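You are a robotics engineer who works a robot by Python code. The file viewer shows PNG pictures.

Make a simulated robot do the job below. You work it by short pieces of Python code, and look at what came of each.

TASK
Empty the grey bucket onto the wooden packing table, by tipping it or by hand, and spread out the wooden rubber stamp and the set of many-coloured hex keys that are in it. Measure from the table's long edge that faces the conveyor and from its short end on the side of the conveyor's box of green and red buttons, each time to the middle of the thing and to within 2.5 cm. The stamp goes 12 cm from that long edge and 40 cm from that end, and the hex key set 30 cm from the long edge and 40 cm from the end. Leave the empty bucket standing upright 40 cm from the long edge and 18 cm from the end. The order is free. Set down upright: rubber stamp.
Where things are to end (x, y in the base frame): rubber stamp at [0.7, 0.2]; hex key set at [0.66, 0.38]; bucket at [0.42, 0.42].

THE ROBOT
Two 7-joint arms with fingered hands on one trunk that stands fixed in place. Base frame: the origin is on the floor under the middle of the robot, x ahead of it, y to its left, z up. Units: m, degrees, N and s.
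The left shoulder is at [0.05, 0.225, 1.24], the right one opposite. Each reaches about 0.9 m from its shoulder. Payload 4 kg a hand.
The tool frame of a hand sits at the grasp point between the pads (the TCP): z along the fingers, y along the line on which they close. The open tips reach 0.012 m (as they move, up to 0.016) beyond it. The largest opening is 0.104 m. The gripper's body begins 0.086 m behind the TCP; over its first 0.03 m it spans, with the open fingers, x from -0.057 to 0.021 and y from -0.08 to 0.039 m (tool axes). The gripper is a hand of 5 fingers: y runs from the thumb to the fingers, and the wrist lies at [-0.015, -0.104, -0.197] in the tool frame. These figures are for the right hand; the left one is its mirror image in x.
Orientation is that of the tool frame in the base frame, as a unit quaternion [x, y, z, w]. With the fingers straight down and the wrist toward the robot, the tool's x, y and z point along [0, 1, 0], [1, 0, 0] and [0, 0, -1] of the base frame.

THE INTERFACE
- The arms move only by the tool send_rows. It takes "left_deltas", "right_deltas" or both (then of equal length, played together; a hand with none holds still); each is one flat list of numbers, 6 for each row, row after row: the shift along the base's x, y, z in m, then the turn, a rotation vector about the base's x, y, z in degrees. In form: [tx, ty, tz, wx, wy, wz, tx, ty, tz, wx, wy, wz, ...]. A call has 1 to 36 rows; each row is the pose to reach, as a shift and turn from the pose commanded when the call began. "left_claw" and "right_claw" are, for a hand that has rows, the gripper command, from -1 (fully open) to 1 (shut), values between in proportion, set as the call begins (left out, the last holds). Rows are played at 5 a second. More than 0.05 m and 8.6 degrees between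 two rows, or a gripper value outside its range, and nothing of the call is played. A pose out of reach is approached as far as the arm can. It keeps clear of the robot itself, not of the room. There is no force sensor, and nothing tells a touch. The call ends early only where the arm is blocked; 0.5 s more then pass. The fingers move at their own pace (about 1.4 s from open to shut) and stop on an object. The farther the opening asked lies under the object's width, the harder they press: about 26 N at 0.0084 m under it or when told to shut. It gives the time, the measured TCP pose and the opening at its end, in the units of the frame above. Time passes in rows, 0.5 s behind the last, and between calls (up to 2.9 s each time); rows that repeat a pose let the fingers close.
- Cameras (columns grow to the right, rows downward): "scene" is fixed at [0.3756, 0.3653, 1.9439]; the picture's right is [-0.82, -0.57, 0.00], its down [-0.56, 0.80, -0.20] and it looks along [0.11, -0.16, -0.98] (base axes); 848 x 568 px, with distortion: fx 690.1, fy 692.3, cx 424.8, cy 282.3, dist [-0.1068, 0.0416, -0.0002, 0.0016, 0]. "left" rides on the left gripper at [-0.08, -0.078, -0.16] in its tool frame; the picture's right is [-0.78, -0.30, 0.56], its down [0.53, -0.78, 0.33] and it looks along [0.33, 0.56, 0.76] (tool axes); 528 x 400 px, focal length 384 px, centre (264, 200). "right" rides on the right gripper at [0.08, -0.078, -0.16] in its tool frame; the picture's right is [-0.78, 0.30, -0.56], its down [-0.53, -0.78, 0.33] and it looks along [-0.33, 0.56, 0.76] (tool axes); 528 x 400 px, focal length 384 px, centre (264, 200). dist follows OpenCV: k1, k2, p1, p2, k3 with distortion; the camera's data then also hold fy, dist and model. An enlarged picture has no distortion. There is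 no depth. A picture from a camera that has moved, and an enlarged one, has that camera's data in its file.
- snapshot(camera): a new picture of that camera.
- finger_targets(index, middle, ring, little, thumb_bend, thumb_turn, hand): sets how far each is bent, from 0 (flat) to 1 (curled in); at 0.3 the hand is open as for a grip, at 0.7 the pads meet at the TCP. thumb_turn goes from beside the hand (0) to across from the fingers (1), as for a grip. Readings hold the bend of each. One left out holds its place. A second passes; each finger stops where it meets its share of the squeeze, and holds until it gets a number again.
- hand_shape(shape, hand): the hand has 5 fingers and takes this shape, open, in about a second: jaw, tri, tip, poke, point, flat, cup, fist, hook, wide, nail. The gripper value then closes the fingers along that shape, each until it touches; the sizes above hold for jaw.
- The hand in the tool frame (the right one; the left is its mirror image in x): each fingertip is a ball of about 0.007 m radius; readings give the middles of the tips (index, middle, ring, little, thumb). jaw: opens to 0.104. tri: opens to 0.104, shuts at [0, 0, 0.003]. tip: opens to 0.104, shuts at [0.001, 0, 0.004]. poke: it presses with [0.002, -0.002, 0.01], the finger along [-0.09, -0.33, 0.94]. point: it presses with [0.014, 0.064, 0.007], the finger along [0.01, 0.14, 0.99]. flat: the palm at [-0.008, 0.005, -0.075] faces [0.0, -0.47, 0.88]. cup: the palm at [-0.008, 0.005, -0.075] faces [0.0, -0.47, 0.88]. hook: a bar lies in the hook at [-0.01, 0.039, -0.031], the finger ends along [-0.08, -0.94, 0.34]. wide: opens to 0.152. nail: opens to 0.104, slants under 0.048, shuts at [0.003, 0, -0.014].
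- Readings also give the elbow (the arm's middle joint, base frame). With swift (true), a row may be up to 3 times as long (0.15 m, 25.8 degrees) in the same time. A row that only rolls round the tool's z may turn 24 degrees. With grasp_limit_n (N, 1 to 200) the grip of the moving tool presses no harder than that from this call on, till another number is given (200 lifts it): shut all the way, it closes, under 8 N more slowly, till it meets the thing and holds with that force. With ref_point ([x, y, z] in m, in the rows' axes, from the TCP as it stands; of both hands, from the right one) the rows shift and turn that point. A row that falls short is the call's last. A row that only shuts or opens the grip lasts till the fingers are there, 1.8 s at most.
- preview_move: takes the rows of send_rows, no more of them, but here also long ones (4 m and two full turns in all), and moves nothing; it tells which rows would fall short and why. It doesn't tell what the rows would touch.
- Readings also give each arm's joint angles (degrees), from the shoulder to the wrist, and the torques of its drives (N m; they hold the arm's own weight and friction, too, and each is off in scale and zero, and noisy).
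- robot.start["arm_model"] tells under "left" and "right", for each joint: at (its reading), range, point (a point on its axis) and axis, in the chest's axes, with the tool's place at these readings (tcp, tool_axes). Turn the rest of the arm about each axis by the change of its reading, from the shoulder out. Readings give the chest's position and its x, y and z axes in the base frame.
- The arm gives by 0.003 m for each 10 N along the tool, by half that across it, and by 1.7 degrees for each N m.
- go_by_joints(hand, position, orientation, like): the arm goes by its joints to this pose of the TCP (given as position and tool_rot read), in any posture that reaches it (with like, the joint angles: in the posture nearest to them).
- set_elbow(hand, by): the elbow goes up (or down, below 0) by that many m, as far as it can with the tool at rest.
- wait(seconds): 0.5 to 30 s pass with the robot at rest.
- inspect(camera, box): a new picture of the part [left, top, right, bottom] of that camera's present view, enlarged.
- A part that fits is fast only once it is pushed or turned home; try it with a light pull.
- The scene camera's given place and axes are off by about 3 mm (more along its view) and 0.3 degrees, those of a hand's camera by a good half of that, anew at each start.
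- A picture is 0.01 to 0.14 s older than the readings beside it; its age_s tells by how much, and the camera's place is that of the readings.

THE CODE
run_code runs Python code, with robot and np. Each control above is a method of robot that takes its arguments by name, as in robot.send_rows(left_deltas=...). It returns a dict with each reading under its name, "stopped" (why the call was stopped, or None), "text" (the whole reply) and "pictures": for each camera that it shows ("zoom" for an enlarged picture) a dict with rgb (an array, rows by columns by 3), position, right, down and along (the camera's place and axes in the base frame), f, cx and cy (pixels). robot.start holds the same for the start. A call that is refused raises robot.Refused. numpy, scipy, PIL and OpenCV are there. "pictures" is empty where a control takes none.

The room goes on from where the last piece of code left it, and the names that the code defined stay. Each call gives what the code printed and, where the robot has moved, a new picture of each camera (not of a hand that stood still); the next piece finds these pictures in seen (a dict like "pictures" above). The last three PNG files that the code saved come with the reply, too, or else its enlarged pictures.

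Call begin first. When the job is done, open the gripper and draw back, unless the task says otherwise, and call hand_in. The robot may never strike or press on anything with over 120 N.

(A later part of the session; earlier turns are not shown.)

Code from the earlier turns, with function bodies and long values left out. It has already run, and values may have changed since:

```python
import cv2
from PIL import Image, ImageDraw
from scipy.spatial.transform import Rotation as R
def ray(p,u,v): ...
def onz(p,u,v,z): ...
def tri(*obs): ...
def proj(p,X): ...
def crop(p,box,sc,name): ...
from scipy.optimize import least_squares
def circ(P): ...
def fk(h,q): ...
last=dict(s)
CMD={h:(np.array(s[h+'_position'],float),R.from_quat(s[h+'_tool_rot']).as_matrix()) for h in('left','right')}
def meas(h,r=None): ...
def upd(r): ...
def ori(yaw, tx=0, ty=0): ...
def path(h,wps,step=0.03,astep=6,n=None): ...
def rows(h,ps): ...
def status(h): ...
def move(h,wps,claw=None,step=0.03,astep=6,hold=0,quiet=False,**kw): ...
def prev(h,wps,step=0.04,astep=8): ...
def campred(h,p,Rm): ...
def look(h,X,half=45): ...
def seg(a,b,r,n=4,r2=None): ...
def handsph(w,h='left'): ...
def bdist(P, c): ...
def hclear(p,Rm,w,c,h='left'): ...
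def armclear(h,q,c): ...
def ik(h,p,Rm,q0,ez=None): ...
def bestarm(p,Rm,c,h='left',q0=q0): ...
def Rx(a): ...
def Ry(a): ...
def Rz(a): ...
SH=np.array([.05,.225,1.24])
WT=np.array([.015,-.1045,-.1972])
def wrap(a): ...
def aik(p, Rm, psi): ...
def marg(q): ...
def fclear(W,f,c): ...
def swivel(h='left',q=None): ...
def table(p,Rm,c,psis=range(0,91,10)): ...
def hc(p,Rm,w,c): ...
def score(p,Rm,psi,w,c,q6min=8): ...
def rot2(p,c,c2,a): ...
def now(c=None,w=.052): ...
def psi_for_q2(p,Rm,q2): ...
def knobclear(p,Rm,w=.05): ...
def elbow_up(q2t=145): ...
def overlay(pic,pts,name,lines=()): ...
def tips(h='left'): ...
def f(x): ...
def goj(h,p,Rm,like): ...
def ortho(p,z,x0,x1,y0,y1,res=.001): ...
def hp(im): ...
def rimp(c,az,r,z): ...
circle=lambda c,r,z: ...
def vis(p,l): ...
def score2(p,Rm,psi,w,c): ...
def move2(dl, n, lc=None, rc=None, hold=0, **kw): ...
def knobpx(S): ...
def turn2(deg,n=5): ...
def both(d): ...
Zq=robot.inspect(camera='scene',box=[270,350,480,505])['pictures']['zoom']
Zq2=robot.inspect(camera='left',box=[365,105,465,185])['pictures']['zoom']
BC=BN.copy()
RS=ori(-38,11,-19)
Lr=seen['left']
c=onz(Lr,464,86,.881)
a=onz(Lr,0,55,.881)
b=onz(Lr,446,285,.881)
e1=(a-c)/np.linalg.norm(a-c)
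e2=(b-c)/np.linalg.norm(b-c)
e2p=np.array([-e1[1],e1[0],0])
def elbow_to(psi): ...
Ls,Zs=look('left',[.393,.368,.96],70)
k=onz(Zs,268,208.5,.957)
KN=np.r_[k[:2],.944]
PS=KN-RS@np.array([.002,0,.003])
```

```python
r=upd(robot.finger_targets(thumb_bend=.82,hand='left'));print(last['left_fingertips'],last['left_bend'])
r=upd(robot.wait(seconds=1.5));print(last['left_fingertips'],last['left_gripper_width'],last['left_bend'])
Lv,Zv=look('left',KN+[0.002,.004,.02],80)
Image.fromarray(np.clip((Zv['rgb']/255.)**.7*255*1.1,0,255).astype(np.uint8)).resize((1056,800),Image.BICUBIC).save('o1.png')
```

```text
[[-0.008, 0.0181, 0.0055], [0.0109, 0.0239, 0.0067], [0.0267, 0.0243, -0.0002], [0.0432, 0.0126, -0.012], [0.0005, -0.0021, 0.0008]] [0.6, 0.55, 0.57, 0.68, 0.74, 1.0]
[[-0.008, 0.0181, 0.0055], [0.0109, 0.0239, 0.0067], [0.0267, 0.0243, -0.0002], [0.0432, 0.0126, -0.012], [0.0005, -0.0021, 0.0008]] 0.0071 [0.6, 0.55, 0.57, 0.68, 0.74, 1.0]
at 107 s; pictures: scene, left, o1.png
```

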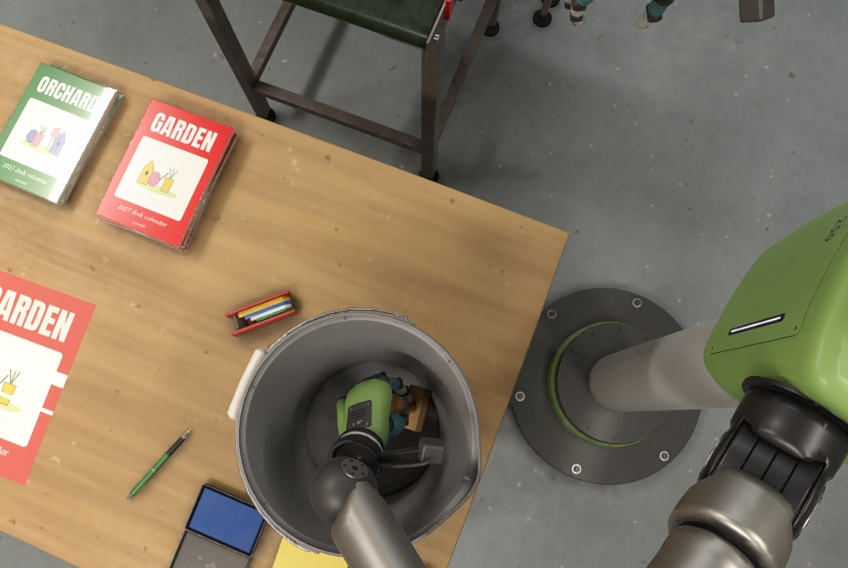

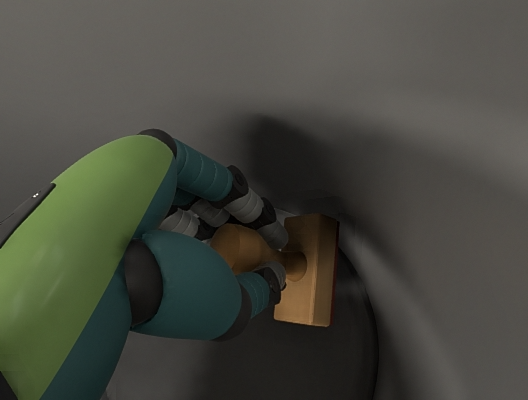

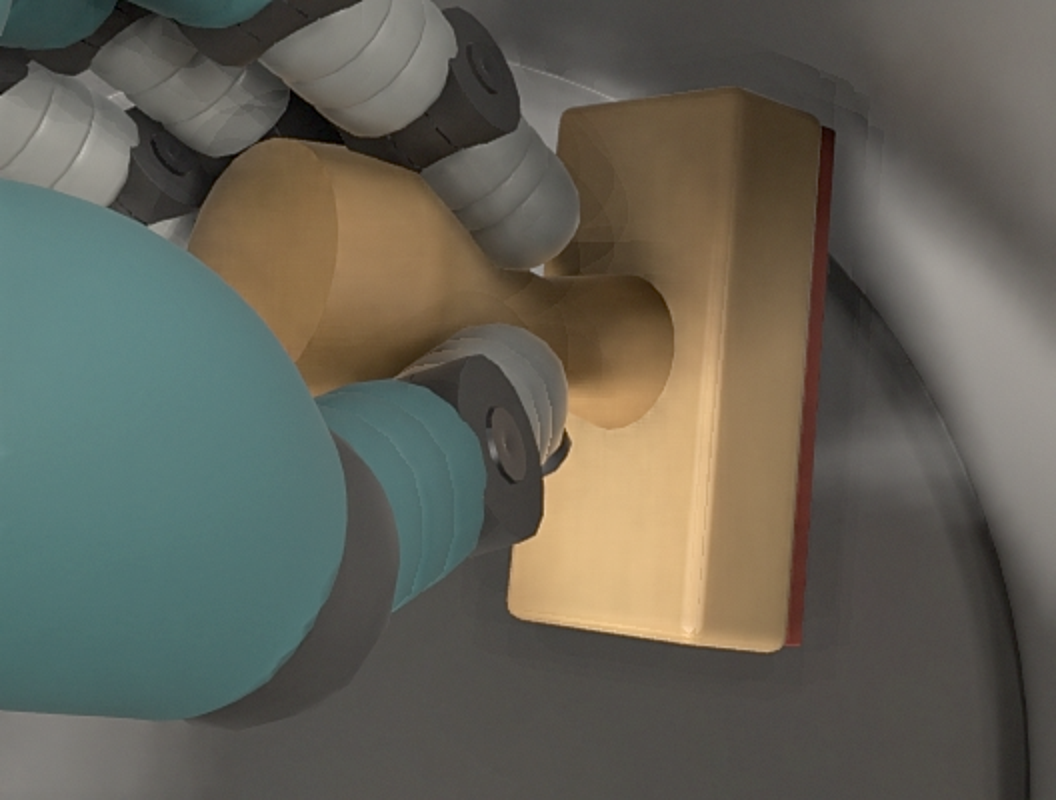

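```python
cs=np.array([onz(Zq,u,v,.903) for u,v in((543,139),(609,163),(552,306),(486,278))]);print([np.linalg.norm(cs[i]-cs[(i+1)%4]) for i in range(4)])
def fitstamp(Z,obs,x0=None):
    pt,Rt=meas('left')
    def model(h):
        w,l=.0148,.0312
        return {'A':[w,l,0],'B':[-w,l,0],'C':[-w,-l,0],'D':[w,-l,0],'B2':[-w,l,-h],'C2':[-w,-l,-h],'K':[0,0,.054],'N':[0,0,0]}
    def f(x):
        m=model(x[6]);P=np.array([m[k] for k in obs])@(R.from_rotvec(x[3:6]).as_matrix()@np.diag([1,1,1])).T
        P=P*[1,1,1];P=pt+(x[:3]+P@np.diag([1,1,-1]))@Rt.T
        return np.r_[(proj(Z,P)-np.array(list(obs.values()))).ravel(),(x[6]-.017)*300]
    o=least_squares(f,np.array([-.01,.01,.03,0,0,0,.017]) if x0 is None else x0)
    A=np.diag([1,1,-1])@R.from_rotvec(o.x[3:6]).as_matrix()
    print(o.x,o.fun.round(1));return o.x,A
obs={k:np.array(v)/2 for k,v in dict(A=(562,107),B=(738,86),C=(698,642),D=(508,614),B2=(822,120),C2=(783,655),K=(258,258)).items()}
xs,As=fitstamp(Zv,obs)
pt,Rt=meas('left')
print('up in tool',As[:,2],'up in base',Rt@As[:,2],'long in base',Rt@As[:,1])
def stamppts(p,Rm):
    L=np.array([[a*.0148,b*.0312,z_] for a in(-1,1) for b in(-1,1) for z_ in(0,-.02)]);return p+(xs[:3]+L@As.T)@Rm.T
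P=stamppts(pt,Rt);print('wall clearance',bdist(P,BC).min(),'lowest',P[:,2].min())
```

```text
[np.float64(0.028952937266738726), np.float64(0.06207557535178708), np.float64(0.029227977152216904), np.float64(0.06070111628154027)]
[ 0.0028  0.0117  0.0343 -0.0312  0.2296  0.5315  0.0153] [-0.   1.7  1.8 -0.5 -1.3 -0.3 -1.1  0.9 -0.  -1.1  0.7 -1.3  0.1  0.6 -0.5]
up in tool [ 0.2089  0.0889 -0.9739] up in base [0.5246 0.229  0.82  ] long in base [ 0.3515 -0.9355  0.0363]
wall clearance 0.00225485037314648 lowest 0.9169533380932041
at 107 s; pictures: none, as the robot has not moved
```

```python
wp=[(np.array([.404,.385,1.0]),RS),(np.array([.41,.395,1.10]),RS),(np.array([.41,.40,1.235]),RS)]
print([(round(bdist(stamppts(p,Rm),BC).min(),3),min(hclear(p,Rm,.045,BC).values())) for p,Rm in path('left',wp,step=.03)])
move('left',wp,step=.018);now(w=.045);print(last['left_fingertips'])
def level(yaw):
    # tool orientation with the stamp's axis vertical
    u=As[:,2];Rm=ori(yaw);v=Rm@u;k=np.cross(v,[0,0,1.]);return R.from_rotvec(k/np.linalg.norm(k)*np.arccos(v[2])).as_matrix()@Rm
STG=np.array([.704,.203,.899])
for yaw in(0,20,40,50,60,70,80):
    Rm=level(yaw);p=STG-Rm@xs[:3];print(yaw,p,min(hclear(p,Rm,.06,BC).values()),'D',np.linalg.norm(p+Rm@WT-SH));table(p,Rm,BC,(40,45,50,60))
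```

```text
[(np.float64(0.021), 0.036), (np.float64(0.027), 0.041), (np.float64(0.032), 0.046), (np.float64(0.038), 0.051), (np.float64(0.044), 0.055), (np.float64(0.048), 0.059), (np.float64(0.052), 0.068), (np.float64(0.056), 0.081), (np.float64(0.065), 0.097), (np.float64(0.079), 0.115)]
left t 110.7 pos [0.4091 0.399  1.2351] err [-0.0009 -0.001   0.0001] rot err 0.2 w 0.0071 
   q [-3.9, 116.9, 10.7, 94.0, 145.8, -79.5, -26.7] elbow [0.0826, 0.5364, 1.4009] 
   tau [8.51, 12.85, 7.67, -2.64, 0.66, 0.29, -0.05] bend [0.61, 0.55, 0.57, 0.68, 0.74, 1.0]
   psi 74.2 forearm clear 0.244 {'fing': 0.114, 'thumb': 0.127, 'palm': 0.16, 'wrist': 0.21, 'cam': 0.254}
[[-0.008, 0.0181, 0.0055], [0.0109, 0.0239, 0.0067], [0.0267, 0.0243, -0.0002], [0.0432, 0.0126, -0.012], [0.0005, -0.0021, 0.0008]]
0 [0.6893 0.1932 0.9308] 0.099 D 0.5351144144250339
  psi 45 clear 0.042 [[107, 21, -141, 83, 56, -42, 85], [107, 21, -141, 83, -124, 42, -95]]
  psi 50 clear 0.034 [[104, 24, -136, 83, 54, -45, 82], [104, 24, -136, 83, -126, 45, -98]]
  psi 60 clear 0.018 [[99, 28, -126, 83, 51, -51, 77], [99, 28, -126, 83, -129, 51, -103]]
20 [0.6935 0.1888 0.9308] 0.146 D 0.5611398231898198
  psi 40 clear 0.077 [[106, 12, -143, 76, 69, -54, 95], [106, 12, -143, 76, -111, 54, -85]]
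  psi 45 clear 0.068 [[104, 15, -138, 76, 66, -57, 94], [104, 15, -138, 76, -114, 57, -86]]
  psi 50 clear 0.059 [[102, 17, -134, 76, 63, -60, 92], [102, 17, -134, 76, -117, 60, -88]]
  psi 60 clear 0.038 [[97, 21, -124, 76, 57, -65, 88], [97, 21, -124, 76, -123, 65, -92]]
40 [0.699  0.186  0.9308] 0.175 D 0.6010889247885016
  psi 40 clear 0.096 [[102, 6, -141, 63, 81, -67, 99], [102, 6, -141, 63, -99, 67, -81]]
  psi 45 clear 0.086 [[100, 8, -137, 63, 77, -69, 99], [100, 8, -137, 63, -103, 69, -81]]
  psi 50 clear 0.075 [[98, 10, -132, 63, 73, -72, 98], [98, 10, -132, 63, -107, 72, -82]]
  psi 60 clear 0.054 [[94, 13, -123, 63, 65, -77, 96], [94, 13, -123, 63, -115, 77, -84]]
50 [0.702  0.1854 0.9308] 0.178 D 0.6241414053840615
  psi 40 clear 0.099 [[99, 3, -141, 54, 87, -73, 101], [99, 3, -141, 54, -93, 73, -79]]
  psi 45 clear 0.089 [[97, 4, -136, 54, 82, -75, 100], [97, 4, -136, 54, -98, 75, -80]]
  psi 50 clear 0.079 [[96, 6, -132, 54, 78, -77, 100], [96, 6, -132, 54, -102, 77, -80]]
  psi 60 clear 0.058 [[92, 8, -122, 54, 69, -82, 99], [92, 8, -122, 54, -111, 82, -81]]
60 [0.7051 0.1854 0.9308] 0.179 D 0.6481028290145989
  psi 40 clear 0.098 [[95, -1, -141, 43, 92, -79, 101], [95, -1, -141, 43, -88, 79, -79]]
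  psi 45 clear 0.089 [[94, 0, -136, 43, 87, -81, 101], [94, 0, -136, 43, -93, 81, -79]]
  psi 50 clear 0.080 [[93, 1, -131, 43, 83, -83, 101], [93, 1, -131, 43, -97, 83, -79]]
  psi 60 clear 0.061 [[90, 3, -122, 43, 73, -87, 100], [90, 3, -122, 43, -107, 87, -80]]
70 [0.7082 0.1858 0.9308] 0.179 D 0.6721874589591131
  psi 40 clear 0.095 [[89, -6, -141, 25, 96, -86, 98], [89, -6, -141, 25, -84, 86, -82]]
  psi 45 clear 0.089 [[88, -6, -136, 25, 91, -87, 98], [88, -6, -136, 25, -89, 87, -82]]
  psi 50 clear 0.083 [[87, -5, -131, 25, 86, -88, 98], [87, -5, -131, 25, -94, 88, -82]]
  psi 60 clear 0.072 [[86, -4, -122, 25, 77, -91, 98], [86, -4, -122, 25, -103, 91, -82]]
80 [0.7111 0.1868 0.9308] 0.175 D 0.6956884471014654
out of reach
at 111 s; pictures: scene, left
```

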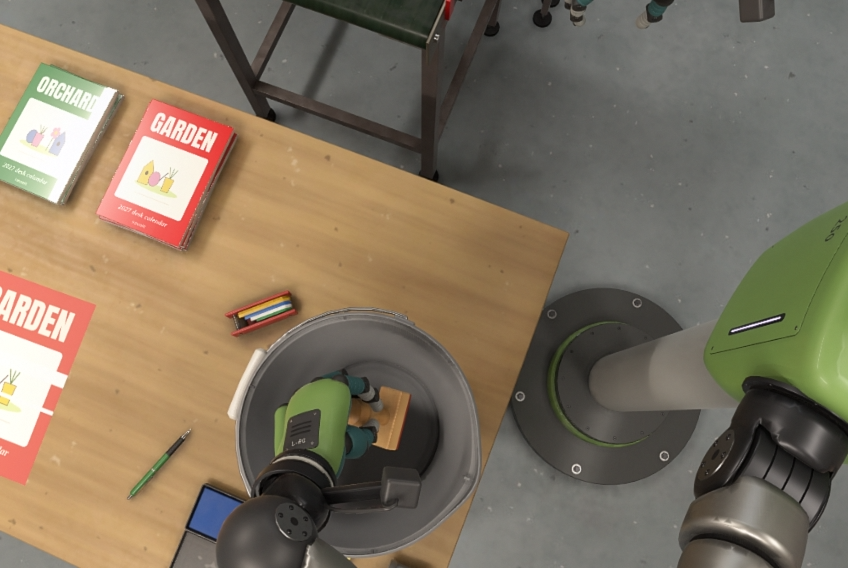

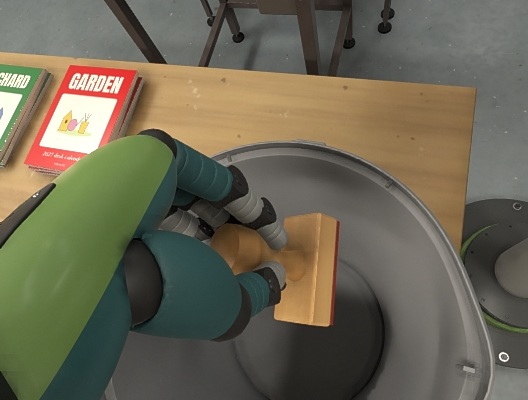

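```python
qa=np.array(last['left_joint angles'])
for p,Rm in((CMD['left'][0],RS),(np.array([.41,.42,1.235]),ori(-10,8,-10)),(np.array([.42,.45,1.235]),ori(0,8,-10)),(np.array([.42,.40,1.235]),ori(10,8,-5))):
  print(p,'sing dist',np.linalg.norm(p+Rm@WT-[.05,.575,1.24]))
  for psi in(80,90,100,110):
    for q in aik(p,Rm,psi)[0]:
        if marg(q)>0 and q[5]<0 and q[0]>0 and q[1]<90:
            dev=[fk('left',qa+(q-qa)*t) for t in np.linspace(0,1,11)]
            print('  ',psi,q.round(),'min z %.3f'%min(d[0][2] for d in dev),'max dev %.3f'%max(np.linalg.norm(d[0]-p) for d in dev),'%.0f'%max(np.degrees(R.from_matrix(d[1]@Rm.T).magnitude()) for d in dev))
```

```text
[0.41  0.4   1.235] sing dist 0.41410385080640094
   90 [ 164.   73. -147.   93.  134.  -87.  -18.] min z 1.171 max dev 0.089 22
   100 [ 143.   78. -119.   93.  128.  -93.  -13.] min z 1.184 max dev 0.091 18
   110 [106.  79. -76.  93. 122. -99.  -9.] min z 1.202 max dev 0.082 14
[0.41  0.42  1.235] sing dist 0.36661013349744004
   110 [ 150.   87. -117.  106.  106.  -90.   16.] min z 1.189 max dev 0.087 30
[0.42  0.45  1.235] sing dist 0.36259158120678525
   110 [ 168.   87. -135.  104.  101.  -90.   21.] min z 1.179 max dev 0.090 40
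[0.42  0.4   1.235] sing dist 0.3859921206079058
   110 [115.  83. -80. 114.  92. -96.  42.] min z 1.189 max dev 0.093 50
at 111 s; pictures: none, as the robot has not moved
```

```python
pw,Rw=np.array([.37,.53,1.235]),ori(-55,0,5)
print(np.linalg.norm(pw+Rw@WT-[.05,.575,1.24]));table(pw,Rw,BC,range(70,131,10))
move('left',[(pw,Rw)],step=.02,astep=4);now(w=.045);print(last['left_fingertips'])
```

```text
0.3246227333477108
  psi 70 clear 0.265 [[24, 123, -26, 91, 153, -74, -74], [24, 123, -26, 91, -27, 74, 106]]
  psi 80 clear 0.265 [[30, 117, -24, 91, 145, -78, -67], [30, 117, -24, 91, -35, 78, 113]]
  psi 90 clear 0.260 [[37, 110, -23, 91, 137, -83, -62], [37, 110, -23, 91, -43, 83, 118]]
  psi 100 clear 0.250 [[47, 104, -25, 91, 130, -88, -57], [47, 104, -25, 91, -50, 88, 123]]
  psi 110 clear 0.235 [[66, 98, -37, 91, 123, -94, -52], [66, 98, -37, 91, -57, 94, 128]]
  psi 120 clear 0.216 [[-52, 86, 89, 91, 117, -100, -49], [-52, 86, 89, 91, -63, 100, 131], [128, 94, -91, 91, 117, -100, -49], [128, 94, -91, 91, -63, 100, 131]]
  psi 130 clear 0.193 [[8, 82, 36, 91, 111, -107, -46], [8, 82, 36, 91, -69, 107, 134]]
left t 112.9 pos [0.3714 0.5303 1.2356] err [0.0014 0.0003 0.0006] rot err 0.4 w 0.0067 
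   q [44.2, 104.7, -23.4, 90.8, 130.7, -87.6, -56.9] elbow [0.0082, 0.566, 1.3119] 
   tau [5.33, 10.91, 7.81, -1.13, 0.65, 0.64, -0.09] bend [0.61, 0.55, 0.57, 0.68, 0.74, 1.0]
   psi 98.6 forearm clear 0.252 {'fing': 0.089, 'thumb': 0.081, 'palm': 0.164, 'wrist': 0.206, 'cam': 0.24}
[[-0.008, 0.0181, 0.0055], [0.0109, 0.0239, 0.0067], [0.0267, 0.0243, -0.0002], [0.0432, 0.0126, -0.012], [0.0005, -0.0021, 0.0008]]
at 113 s; pictures: scene, left
```

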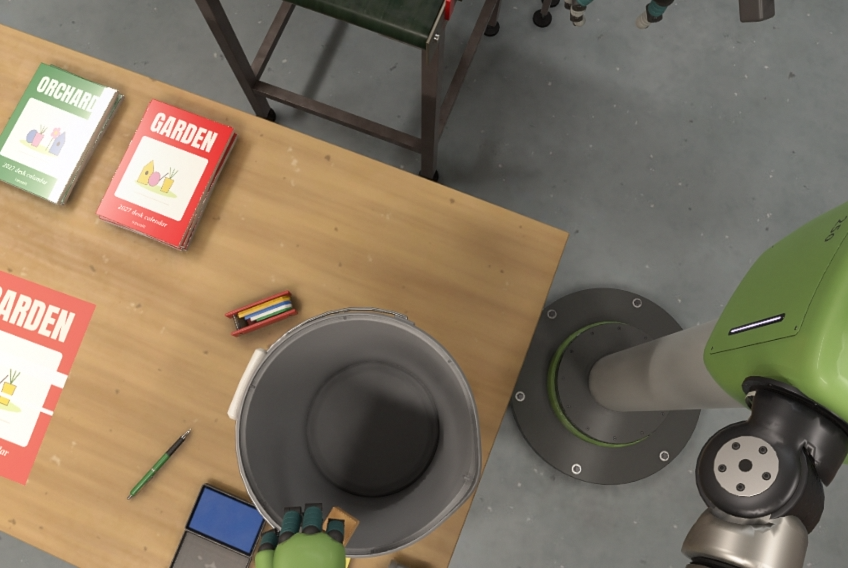

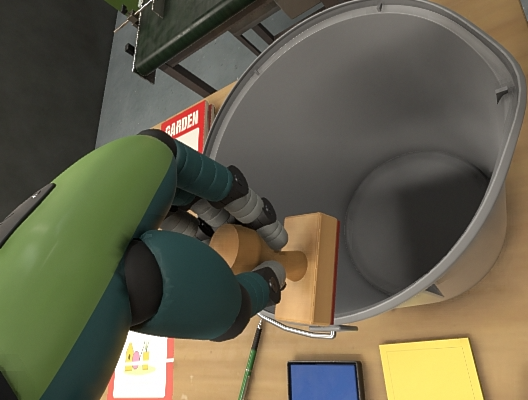

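```python
r=upd(robot.set_elbow(hand='left',by=-0.045));status('left');now(w=.045)
RT=level(40);PT=STG-RT@xs[:3]
W1=(np.array([.50,.50,1.235]),ori(-40,-3,8));W2=(np.array([.66,.34,1.22]),level(5));W3=(np.r_[PT[:2],1.12],RT)
prev('left',[W1,W2,W3,(PT,RT)],step=.03,astep=6)
for p,Rm in(W1,W2,W3):print(p);table(p,Rm,BC,(50,70,90,110,120))
```

```text
left t 113.8 pos [0.3714 0.5303 1.2359] err [0.0014 0.0003 0.0009] rot err 0.2 w 0.0067 
   q [61.2, 98.4, -32.6, 90.8, 123.8, -93.5, -52.5] elbow [0.0234, 0.5712, 1.2737] 
   tau [5.15, 7.07, 7.59, -0.55, 0.5, 0.57, 0.08] bend [0.61, 0.55, 0.57, 0.68, 0.74, 1.0]
   psi 108.9 forearm clear 0.238 {'fing': 0.089, 'thumb': 0.081, 'palm': 0.164, 'wrist': 0.206, 'cam': 0.24}
27 every row is in reach
left fingertips at the last pose, as now bent (base frame): [[0.718, 0.192, 0.926], [0.711, 0.211, 0.928], [0.7, 0.221, 0.939], [0.682, 0.223, 0.953], [0.697, 0.186, 0.93]]
[0.5   0.5   1.235]
  psi 50 clear 0.246 [[-4, 132, -11, 86, -14, 53, 112]]
  psi 70 clear 0.245 [[-2, 119, 2, 86, 143, -59, -52], [-2, 119, 2, 86, -37, 59, 128]]
  psi 90 clear 0.222 [[-10, 106, 25, 86, 124, -69, -42], [-10, 106, 25, 86, -56, 69, 138]]
  psi 110 clear 0.180 [[112, 82, -84, 86, 108, -81, -35], [112, 82, -84, 86, -72, 81, 145]]
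  psi 120 clear 0.154 [[78, 79, -42, 86, 101, -88, -33], [78, 79, -42, 86, -79, 88, 147]]
[0.66 0.34 1.22]
  psi 50 clear 0.227 [[-37, 144, 33, 86, 94, -50, 42], [-37, 144, 33, 86, -86, 50, -138]]
  psi 70 clear 0.225 [[130, 46, -124, 86, 81, -64, 42], [130, 46, -124, 86, -99, 64, -138], [-50, 134, 56, 86, 81, -64, 42], [-50, 134, 56, 86, -99, 64, -138]]
  psi 90 clear 0.157 [[112, 50, -94, 86, 68, -77, 38], [112, 50, -94, 86, -112, 77, -142]]
  psi 110 clear 0.093 [[92, 48, -64, 86, 54, -90, 31], [92, 48, -64, 86, -126, 90, -149]]
  psi 120 clear 0.070 [[84, 44, -51, 86, 47, -95, 26], [84, 44, -51, 86, -133, 95, -154]]
[0.699 0.186 1.12 ]
  psi 50 clear 0.192 [[116, 12, -128, 66, 84, -81, 86], [116, 12, -128, 66, -96, 81, -94]]
  psi 70 clear 0.151 [[107, 17, -109, 66, 67, -92, 83], [107, 17, -109, 66, -113, 92, -97]]
  psi 90 clear 0.099 [[96, 19, -88, 66, 50, -102, 77], [96, 19, -88, 66, -130, 102, -103]]
  psi 110 clear 0.041 [[85, 16, -68, 66, 31, -109, 68], [85, 16, -68, 66, -149, 109, -112]]
  psi 120 clear 0.014 [[80, 14, -58, 66, 21, -111, 63], [80, 14, -58, 66, -159, 111, -117]]
at 114 s; pictures: scene
```

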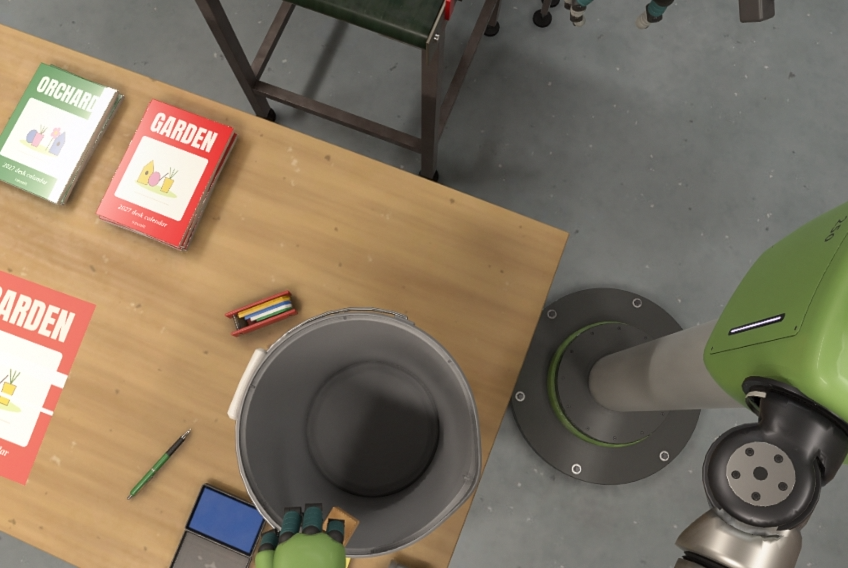

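```python
def chk():
    now(w=.045);print('   whole arm',armclear('left',last['left_joint angles'],BC),last['left_fingertips'][0],last['left_fingertips'][4])
move('left',[W1],step=.02,astep=4);chk()
if last['left_joint angles'][0]>30 and swivel()<125:
    Wm=(np.array([.59,.42,1.235]),ori(-15,-4,10))
    move('left',[Wm],step=.02,astep=4);chk()
```

```text
left t 115.7 pos [0.499  0.5003 1.2356] err [-0.001   0.0003  0.0006] rot err 0.4 w 0.0066 
   q [69.3, 75.7, -30.1, 85.7, 97.0, -91.8, -32.8] elbow [0.1462, 0.5629, 1.2233] 
   tau [10.4, 4.96, 7.3, 1.5, 0.38, 0.91, -0.06] bend [0.61, 0.55, 0.57, 0.68, 0.74, 1.0]
   psi 125.0 forearm clear 0.139 {'fing': 0.082, 'thumb': 0.082, 'palm': 0.165, 'wrist': 0.197, 'cam': 0.223}
   whole arm 0.124 [-0.008, 0.0181, 0.0055] [0.0005, -0.0021, 0.0008]
at 116 s; pictures: scene, left
```

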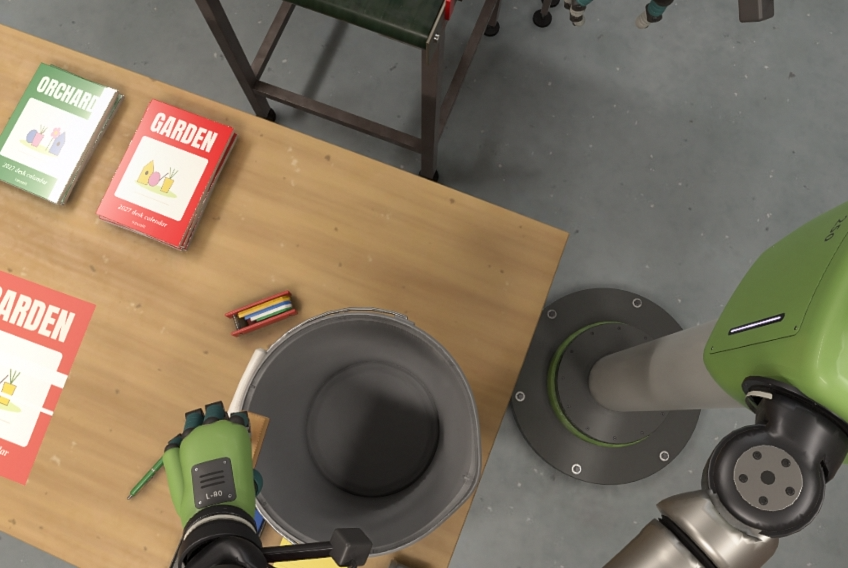

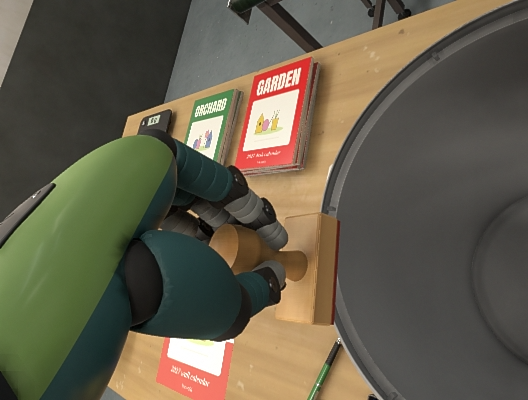

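```python
def elbow_psi(psi):
    p,Rm=CMD['left'];q=aik(p,Rm,psi)[0][0]
    dz=fk('left',q)[2][3][2]-fk('left',last['left_joint angles'])[2][3][2]
    if dz>0.004:
        r=upd(robot.set_elbow(hand='left',by=float(dz)))
        if r['stopped']:print(r['stopped'])
    print('q',last['left_joint angles'],last['left_elbow']);chk()
elbow_psi(110)
Wm=(np.array([.59,.42,1.235]),ori(-15,-4,10))
move('left',[Wm],step=.02,astep=4,quiet=True);chk();elbow_psi(90)
move('left',[W2],step=.02,astep=4,quiet=True);chk();elbow_psi(70)
```

```text
q [108.3, 81.7, -79.1, 85.9, 107.6, -81.8, -35.0] [0.1142, 0.5666, 1.2626]
   psi 110.9 forearm clear 0.178 {'fing': 0.082, 'thumb': 0.081, 'palm': 0.165, 'wrist': 0.196, 'cam': 0.221}
   whole arm 0.164 [-0.008, 0.0181, 0.0055] [0.0005, -0.0021, 0.0008]
   psi 102.5 forearm clear 0.151 {'fing': 0.094, 'thumb': 0.077, 'palm': 0.163, 'wrist': 0.199, 'cam': 0.213}
   whole arm 0.132 [-0.008, 0.0181, 0.0055] [0.0005, -0.0021, 0.0008]
q [129.7, 67.3, -111.2, 91.6, 90.7, -65.7, 6.0] [0.1733, 0.5406, 1.3312]
   psi 91.4 forearm clear 0.188 {'fing': 0.095, 'thumb': 0.078, 'palm': 0.165, 'wrist': 0.2, 'cam': 0.214}
   whole arm 0.163 [-0.008, 0.0181, 0.0055] [0.0005, -0.0021, 0.0008]
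   psi 75.4 forearm clear 0.207 {'fing': 0.143, 'thumb': 0.099, 'palm': 0.184, 'wrist': 0.182, 'cam': 0.217}
   whole arm 0.157 [-0.008, 0.0181, 0.0055] [0.0005, -0.0021, 0.0008]
q [130.5, 45.9, -123.7, 86.2, 80.6, -63.5, 41.8] [0.2509, 0.4631, 1.3964]
   psi 69.9 forearm clear 0.224 {'fing': 0.144, 'thumb': 0.099, 'palm': 0.184, 'wrist': 0.182, 'cam': 0.217}
   whole arm 0.169 [-0.008, 0.0181, 0.0055] [0.0005, -0.0021, 0.0008]
at 123 s; pictures: scene, left
```

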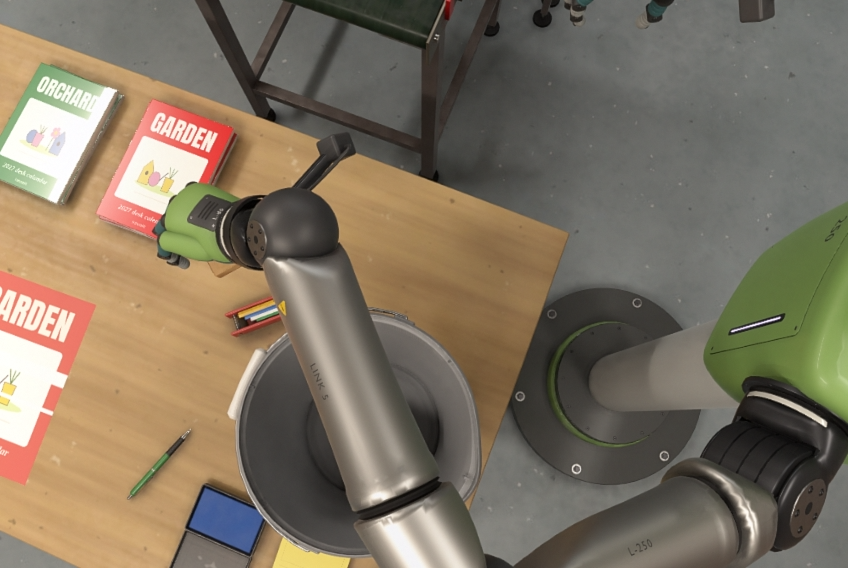

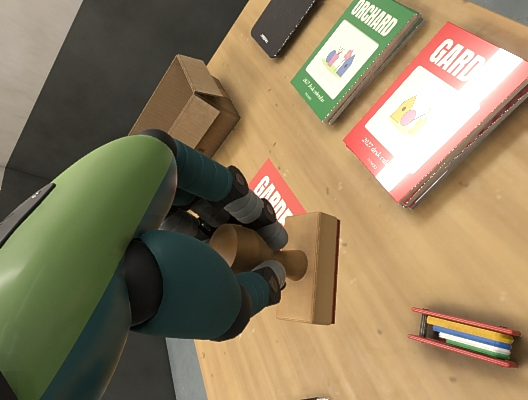

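```python
move('left',[W3],step=.02,astep=4,quiet=True);chk();elbow_psi(48)
move('left',[(PT+[0,0,.10],RT)],step=.02,quiet=True);chk();elbow_psi(45)
move('left',[(PT+[0,0,.035],RT)],step=.015);chk()
pt,Rt=meas('left')
Lw,Zw=look('left',pt+Rt@[0,0.01,.02],80)
Image.fromarray(np.clip((Zw['rgb']/255.)**.7*255*1.1,0,255).astype(np.uint8)).resize((1056,800),Image.BICUBIC).save('o1.png')
```

```text
psi 57.3 forearm clear 0.179 {'fing': 0.173, 'thumb': 0.197, 'palm': 0.197, 'wrist': 0.219, 'cam': 0.266}
   whole arm 0.141 [-0.008, 0.0181, 0.0055] [0.0005, -0.0021, 0.0008]
q [116.5, 11.7, -128.6, 66.1, 84.2, -80.8, 85.4] [0.3653, 0.2841, 1.3834]
   psi 49.5 forearm clear 0.193 {'fing': 0.174, 'thumb': 0.198, 'palm': 0.199, 'wrist': 0.221, 'cam': 0.268}
   whole arm 0.155 [-0.008, 0.0181, 0.0055] [0.0005, -0.0021, 0.0008]
   psi 57.0 forearm clear 0.123 {'fing': 0.171, 'thumb': 0.2, 'palm': 0.177, 'wrist': 0.191, 'cam': 0.238}
   whole arm 0.109 [-0.008, 0.0181, 0.0055] [0.0005, -0.0021, 0.0008]
q [110.3, 10.0, -134.0, 66.9, 82.1, -74.1, 92.6] [0.3801, 0.2728, 1.3472]
   psi 45.8 forearm clear 0.144 {'fing': 0.171, 'thumb': 0.2, 'palm': 0.177, 'wrist': 0.192, 'cam': 0.238}
   whole arm 0.132 [-0.008, 0.0181, 0.0055] [0.0005, -0.0021, 0.0008]
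left t 129.5 pos [0.6983 0.1864 0.9656] err [-0.0007  0.0004 -0.0002] rot err 0.4 w 0.0063 
   q [99.5, 12.9, -125.3, 65.5, 69.7, -76.7, 95.1] elbow [0.3947, 0.2867, 1.2869] 
   tau [23.89, -0.65, 5.36, -2.91, -0.95, -0.27, -0.02] bend [0.61, 0.55, 0.57, 0.68, 0.74, 1.0]
   psi 56.7 forearm clear 0.082 {'fing': 0.177, 'thumb': 0.209, 'palm': 0.172, 'wrist': 0.179, 'cam': 0.224}
   whole arm 0.068 [-0.008, 0.0181, 0.0055] [0.0005, -0.0021, 0.0008]
at 129 s; pictures: scene, left, o1.png
```

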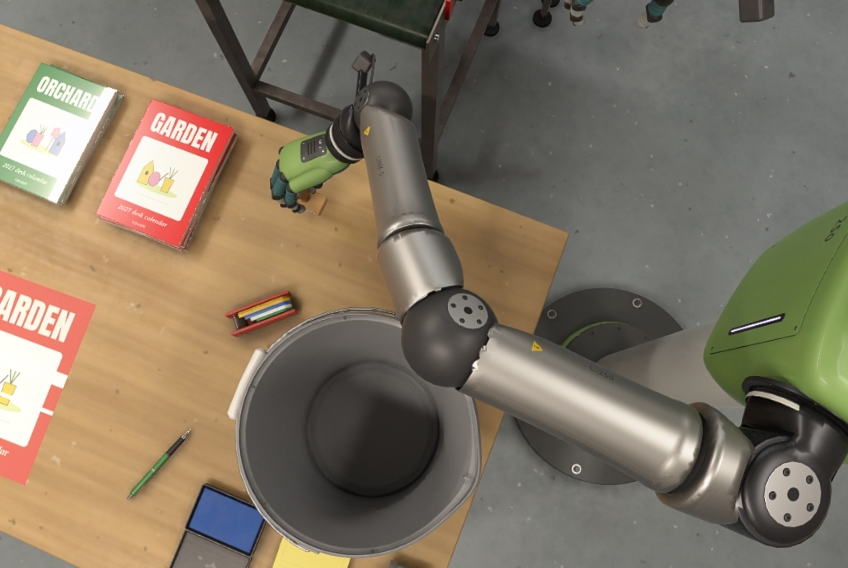

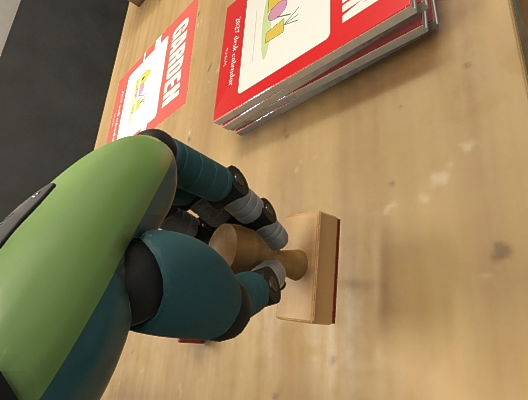

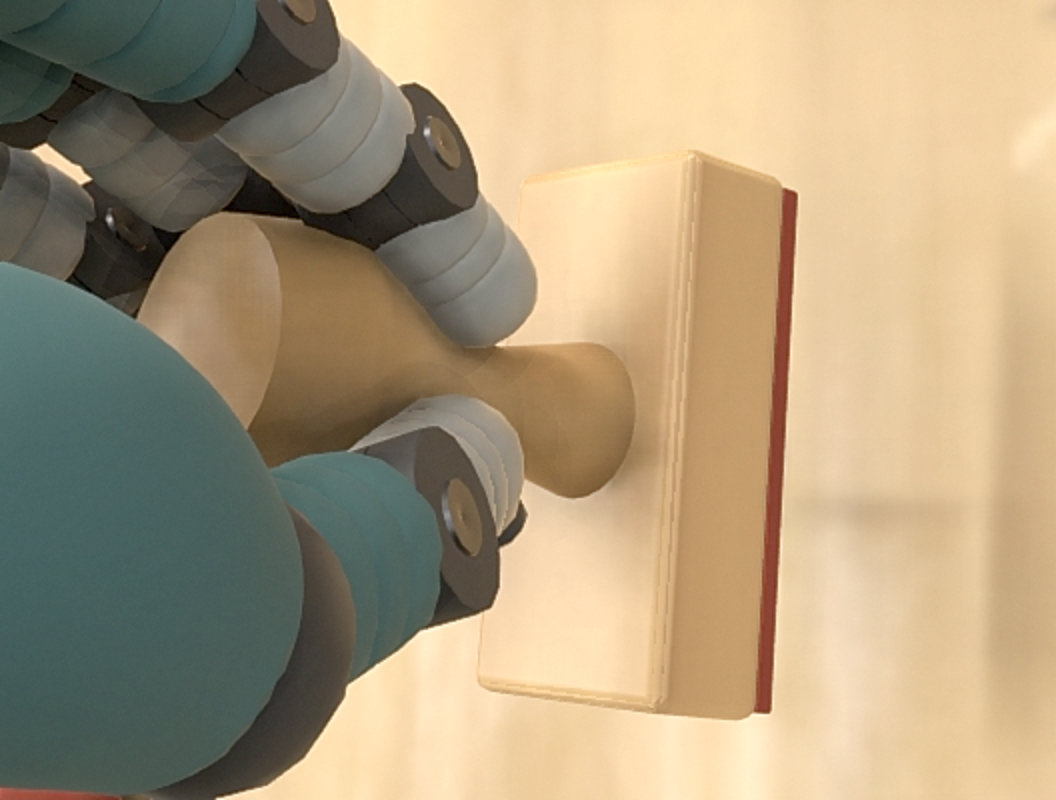

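```python
obs={k:np.array(v)/2 for k,v in dict(A=(524,180),B=(695,150),C=(660,712),D=(477,685),B2=(782,182),C2=(751,720),K=(206,335)).items()}
xs,As=fitstamp(Zw,obs,xs);pt,Rt=meas('left');print('up',Rt@As[:,2],'base top',pt+Rt@xs[:3])
RT=level(40);STG=np.array([.704,.203,.881+.0185]);PT=STG-RT@xs[:3];print(PT)
move('left',[(PT+[0,0,.012],RT)],step=.01,astep=2);chk()
def knobsig():
    p=robot.snapshot(camera='left')['pictures']['left'];return p
ref=knobsig()
for dz in(.006,.003,0.0):
    move('left',[(PT+[0,0,dz],RT)],step=.003);p_=knobsig()
    a=p_['rgb'][225:300,205:335].astype(float).mean(2);b=ref['rgb'][225:300,205:335].astype(float).mean(2)
    print('  shift',cv2.phaseCorrelate(a,b),last['left_fingertips'])
pt,Rt=meas('left')
Lx,Zx=look('left',pt+Rt@[0,0.01,.02],80)
```

```text
[ 0.0008  0.0116  0.0347 -0.0314  0.2801  0.5235  0.0152] [ 0.   0.1  1.1  0.2 -0.7 -1.1 -0.5  1.1 -0.1 -0.5  0.3 -0.3 -0.1  0.5 -0.5]
up [-0.0204  0.0476  0.9987] base top [0.7045 0.2017 0.9329]
[0.6986 0.1861 0.9315]
left t 130.5 pos [0.6998 0.1867 0.9459] err [0.0012 0.0006 0.0024] rot err 0.3 w 0.0063 
   q [94.4, 11.6, -121.4, 61.6, 64.7, -80.2, 93.5] elbow [0.3924, 0.2794, 1.257] 
   tau [24.66, -0.8, 5.17, -2.36, -0.86, -0.36, 0.0] bend [0.61, 0.55, 0.57, 0.68, 0.74, 1.0]
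   psi 61.0 forearm clear 0.061 {'fing': 0.184, 'thumb': 0.217, 'palm': 0.178, 'wrist': 0.187, 'cam': 0.233}
   whole arm 0.046 [-0.008, 0.0181, 0.0055] [0.0005, -0.0021, 0.0008]
left t 131.5 pos [0.699  0.1864 0.9375] err [ 0.0004  0.0003 -0.    ] rot err 0.3 w 0.0063 
   q [91.9, 12.5, -117.6, 61.3, 61.0, -81.8, 92.9] elbow [0.3952, 0.2824, 1.2414] 
   tau [23.21, -0.24, 5.45, -2.18, -0.83, -0.19, 0.13] bend [0.61, 0.55, 0.57, 0.68, 0.74, 1.0]
  shift ((0.4998941430693691, 0.49345277257519626), 0.9917059345827252) [[-0.008, 0.0181, 0.0055], [0.0109, 0.0239, 0.0067], [0.0267, 0.0243, -0.0002], [0.0432, 0.0126, -0.012], [0.0005, -0.0021, 0.0008]]
left t 132.1 pos [0.698  0.1853 0.933 ] err [-0.0006 -0.0008 -0.0015] rot err 0.3 w 0.0063 
   q [91.6, 12.5, -117.6, 61.4, 60.8, -81.7, 93.2] elbow [0.3968, 0.2836, 1.2385] 
   tau [23.38, -0.65, 5.17, -1.86, -0.84, -0.25, 0.0] bend [0.61, 0.55, 0.57, 0.68, 0.74, 1.0]
  shift ((0.5003177696256245, 0.48439115083709794), 0.9884614451534673) [[-0.008, 0.0181, 0.0055], [0.0109, 0.0239, 0.0067], [0.0267, 0.0243, -0.0002], [0.0432, 0.0126, -0.012], [0.0005, -0.0021, 0.0008]]
left t 133.0 pos [0.6982 0.1845 0.9315] err [-0.0004 -0.0016 -0.    ] rot err 0.3 w 0.0064 
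   q [91.3, 12.2, -117.6, 60.7, 60.7, -81.5, 93.0] elbow [0.3958, 0.283, 1.237] 
   tau [23.51, -0.63, 5.77, -1.76, -0.8, -0.21, -0.07] bend [0.61, 0.55, 0.57, 0.68, 0.74, 1.0]
  shift ((0.516536250706352, 0.510530639722603), 0.9879779617364637) [[-0.008, 0.0181, 0.0055], [0.0109, 0.0239, 0.0067], [0.0267, 0.0243, -0.0002], [0.0432, 0.0126, -0.012], [0.0005, -0.0021, 0.0008]]
at 133 s; pictures: scene, left, 199_zoom.png
```

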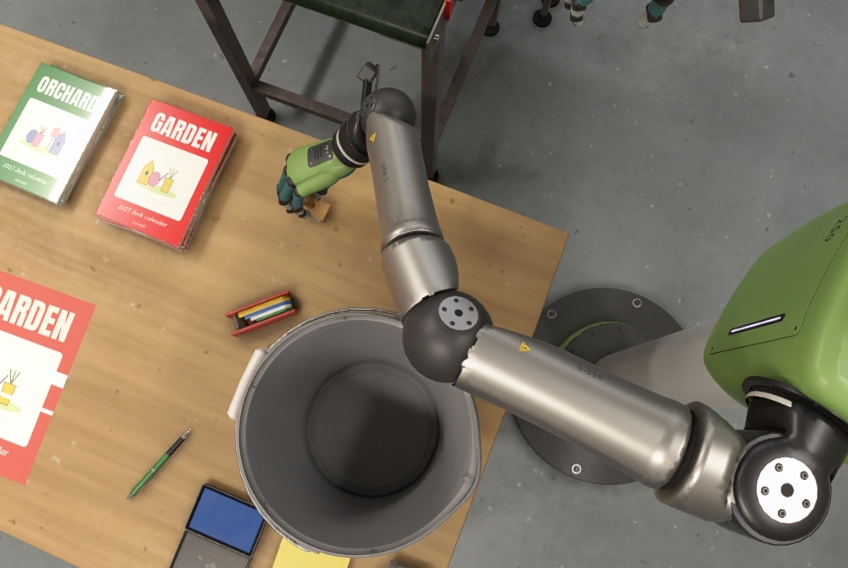

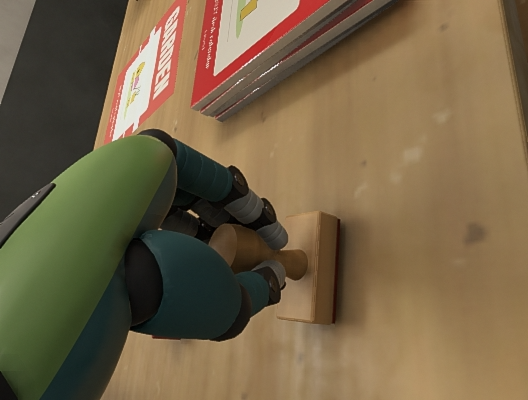

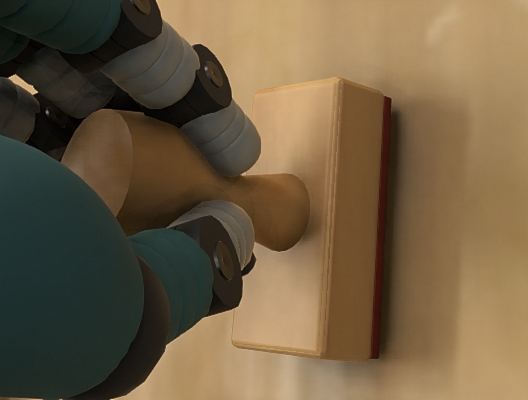

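```python
chk();elbow_psi(50)
for dz in(-.002,-.0035):
    move('left',[(PT+[0,0,dz],RT)],step=.003);p_=knobsig()
    a=p_['rgb'][225:300,205:335].astype(float).mean(2);b=ref['rgb'][225:300,205:335].astype(float).mean(2)
    sft=cv2.phaseCorrelate(a,b);print('  shift',sft,last['left_fingertips'])
    if np.hypot(sft[0][0]-.5,sft[0][1]-.5)>.5 or meas('left')[0][2]-CMD['left'][0][2]>.002:break
chk();Lx,Zx=look('left',pt+Rt@[0,0.01,.02],80)
```

```text
psi 65.2 forearm clear 0.044 {'fing': 0.186, 'thumb': 0.221, 'palm': 0.18, 'wrist': 0.188, 'cam': 0.234}
   whole arm 0.03 [-0.008, 0.0181, 0.0055] [0.0005, -0.0021, 0.0008]
q [97.1, 8.3, -131.1, 61.0, 72.1, -74.7, 96.3] [0.3983, 0.26, 1.2704]
   psi 51.0 forearm clear 0.075 {'fing': 0.187, 'thumb': 0.222, 'palm': 0.18, 'wrist': 0.188, 'cam': 0.234}
   whole arm 0.061 [-0.008, 0.0181, 0.0055] [0.0005, -0.0021, 0.0008]
left t 134.5 pos [0.6988 0.1864 0.9306] err [0.0002 0.0003 0.0011] rot err 0.4 w 0.0064 
   q [96.1, 8.9, -129.3, 60.5, 70.5, -75.5, 95.7] elbow [0.3995, 0.2658, 1.2622] 
   tau [23.46, -0.28, 5.04, -2.56, -0.83, -0.28, 0.0] bend [0.61, 0.55, 0.57, 0.68, 0.74, 1.0]
  shift ((0.5064429018353707, 0.49048066968660464), 0.9921748476283144) [[-0.008, 0.0181, 0.0055], [0.0109, 0.0239, 0.0067], [0.0267, 0.0243, -0.0002], [0.0432, 0.0126, -0.012], [0.0005, -0.0021, 0.0008]]
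left t 135.1 pos [0.6998 0.1861 0.9276] err [ 0.0012 -0.     -0.0004] rot err 0.4 w 0.0054 
   q [95.3, 9.3, -127.9, 60.4, 69.2, -76.1, 95.5] elbow [0.3986, 0.2657, 1.2603] 
   tau [24.1, -0.08, 4.6, -3.02, -0.81, -0.37, 0.03] bend [0.61, 0.56, 0.57, 0.68, 0.75, 1.0]
  shift ((1.5796879508893937, 0.7084505363450901), 0.8252705609333499) [[-0.0069, 0.0166, 0.0052], [0.0115, 0.0243, 0.0073], [0.0267, 0.0243, -0.0002], [0.0432, 0.0126, -0.012], [0.001, -0.0011, 0.001]]
   psi 54.5 forearm clear 0.065 {'fing': 0.188, 'thumb': 0.222, 'palm': 0.181, 'wrist': 0.188, 'cam': 0.234}
   whole arm 0.051 [-0.0069, 0.0166, 0.0052] [0.001, -0.0011, 0.001]
at 135 s; pictures: scene, left, 207_zoom.png
```

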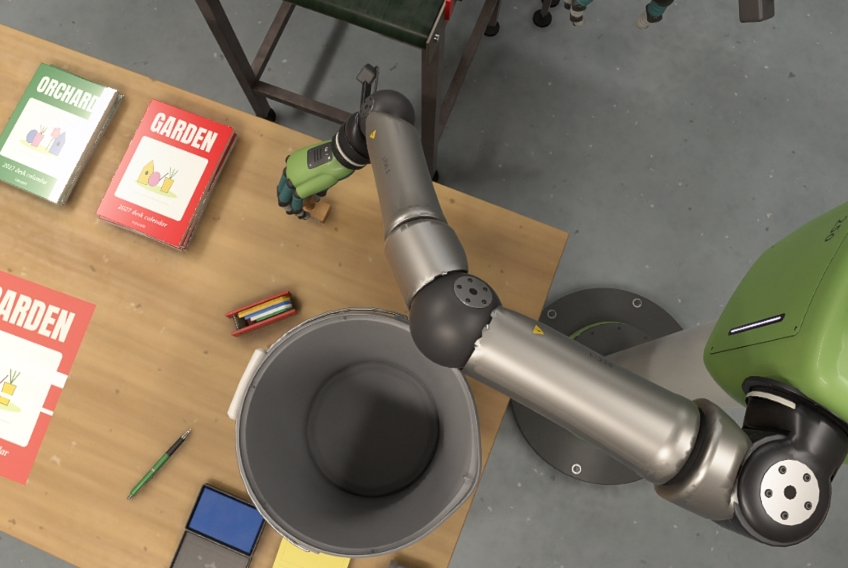

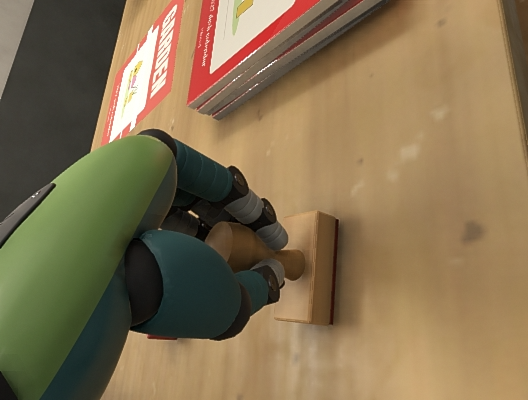

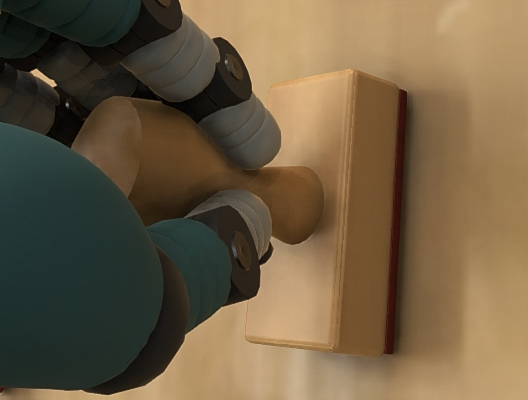

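```python
r=upd(robot.finger_targets(index=.42,middle=.42,ring=.42,little=.42,thumb_bend=.48,hand='left'));print(last['left_fingertips'])
r=upd(robot.wait(seconds=.6));print(last['left_fingertips']);chk()
Ly=robot.snapshot(camera='left')['pictures']['left'];Image.fromarray(Ly['rgb']).save('o1.png')
```

```text
[[-0.006, 0.0311, 0.0057], [0.0108, 0.0382, 0.0056], [0.0267, 0.043, 0.001], [0.0411, 0.0304, -0.0111], [0.0066, -0.0311, 0.0022]]
[[-0.0058, 0.0387, 0.0036], [0.0112, 0.0436, 0.0046], [0.0273, 0.0437, 0.0006], [0.0407, 0.0379, -0.0118], [0.0068, -0.0365, 0.0024]]
   psi 54.3 forearm clear 0.066 {'fing': 0.187, 'thumb': 0.222, 'palm': 0.181, 'wrist': 0.188, 'cam': 0.234}
   whole arm 0.051 [-0.0058, 0.0387, 0.0036] [0.0068, -0.0365, 0.0024]
at 137 s; pictures: scene, left, o1.png
```

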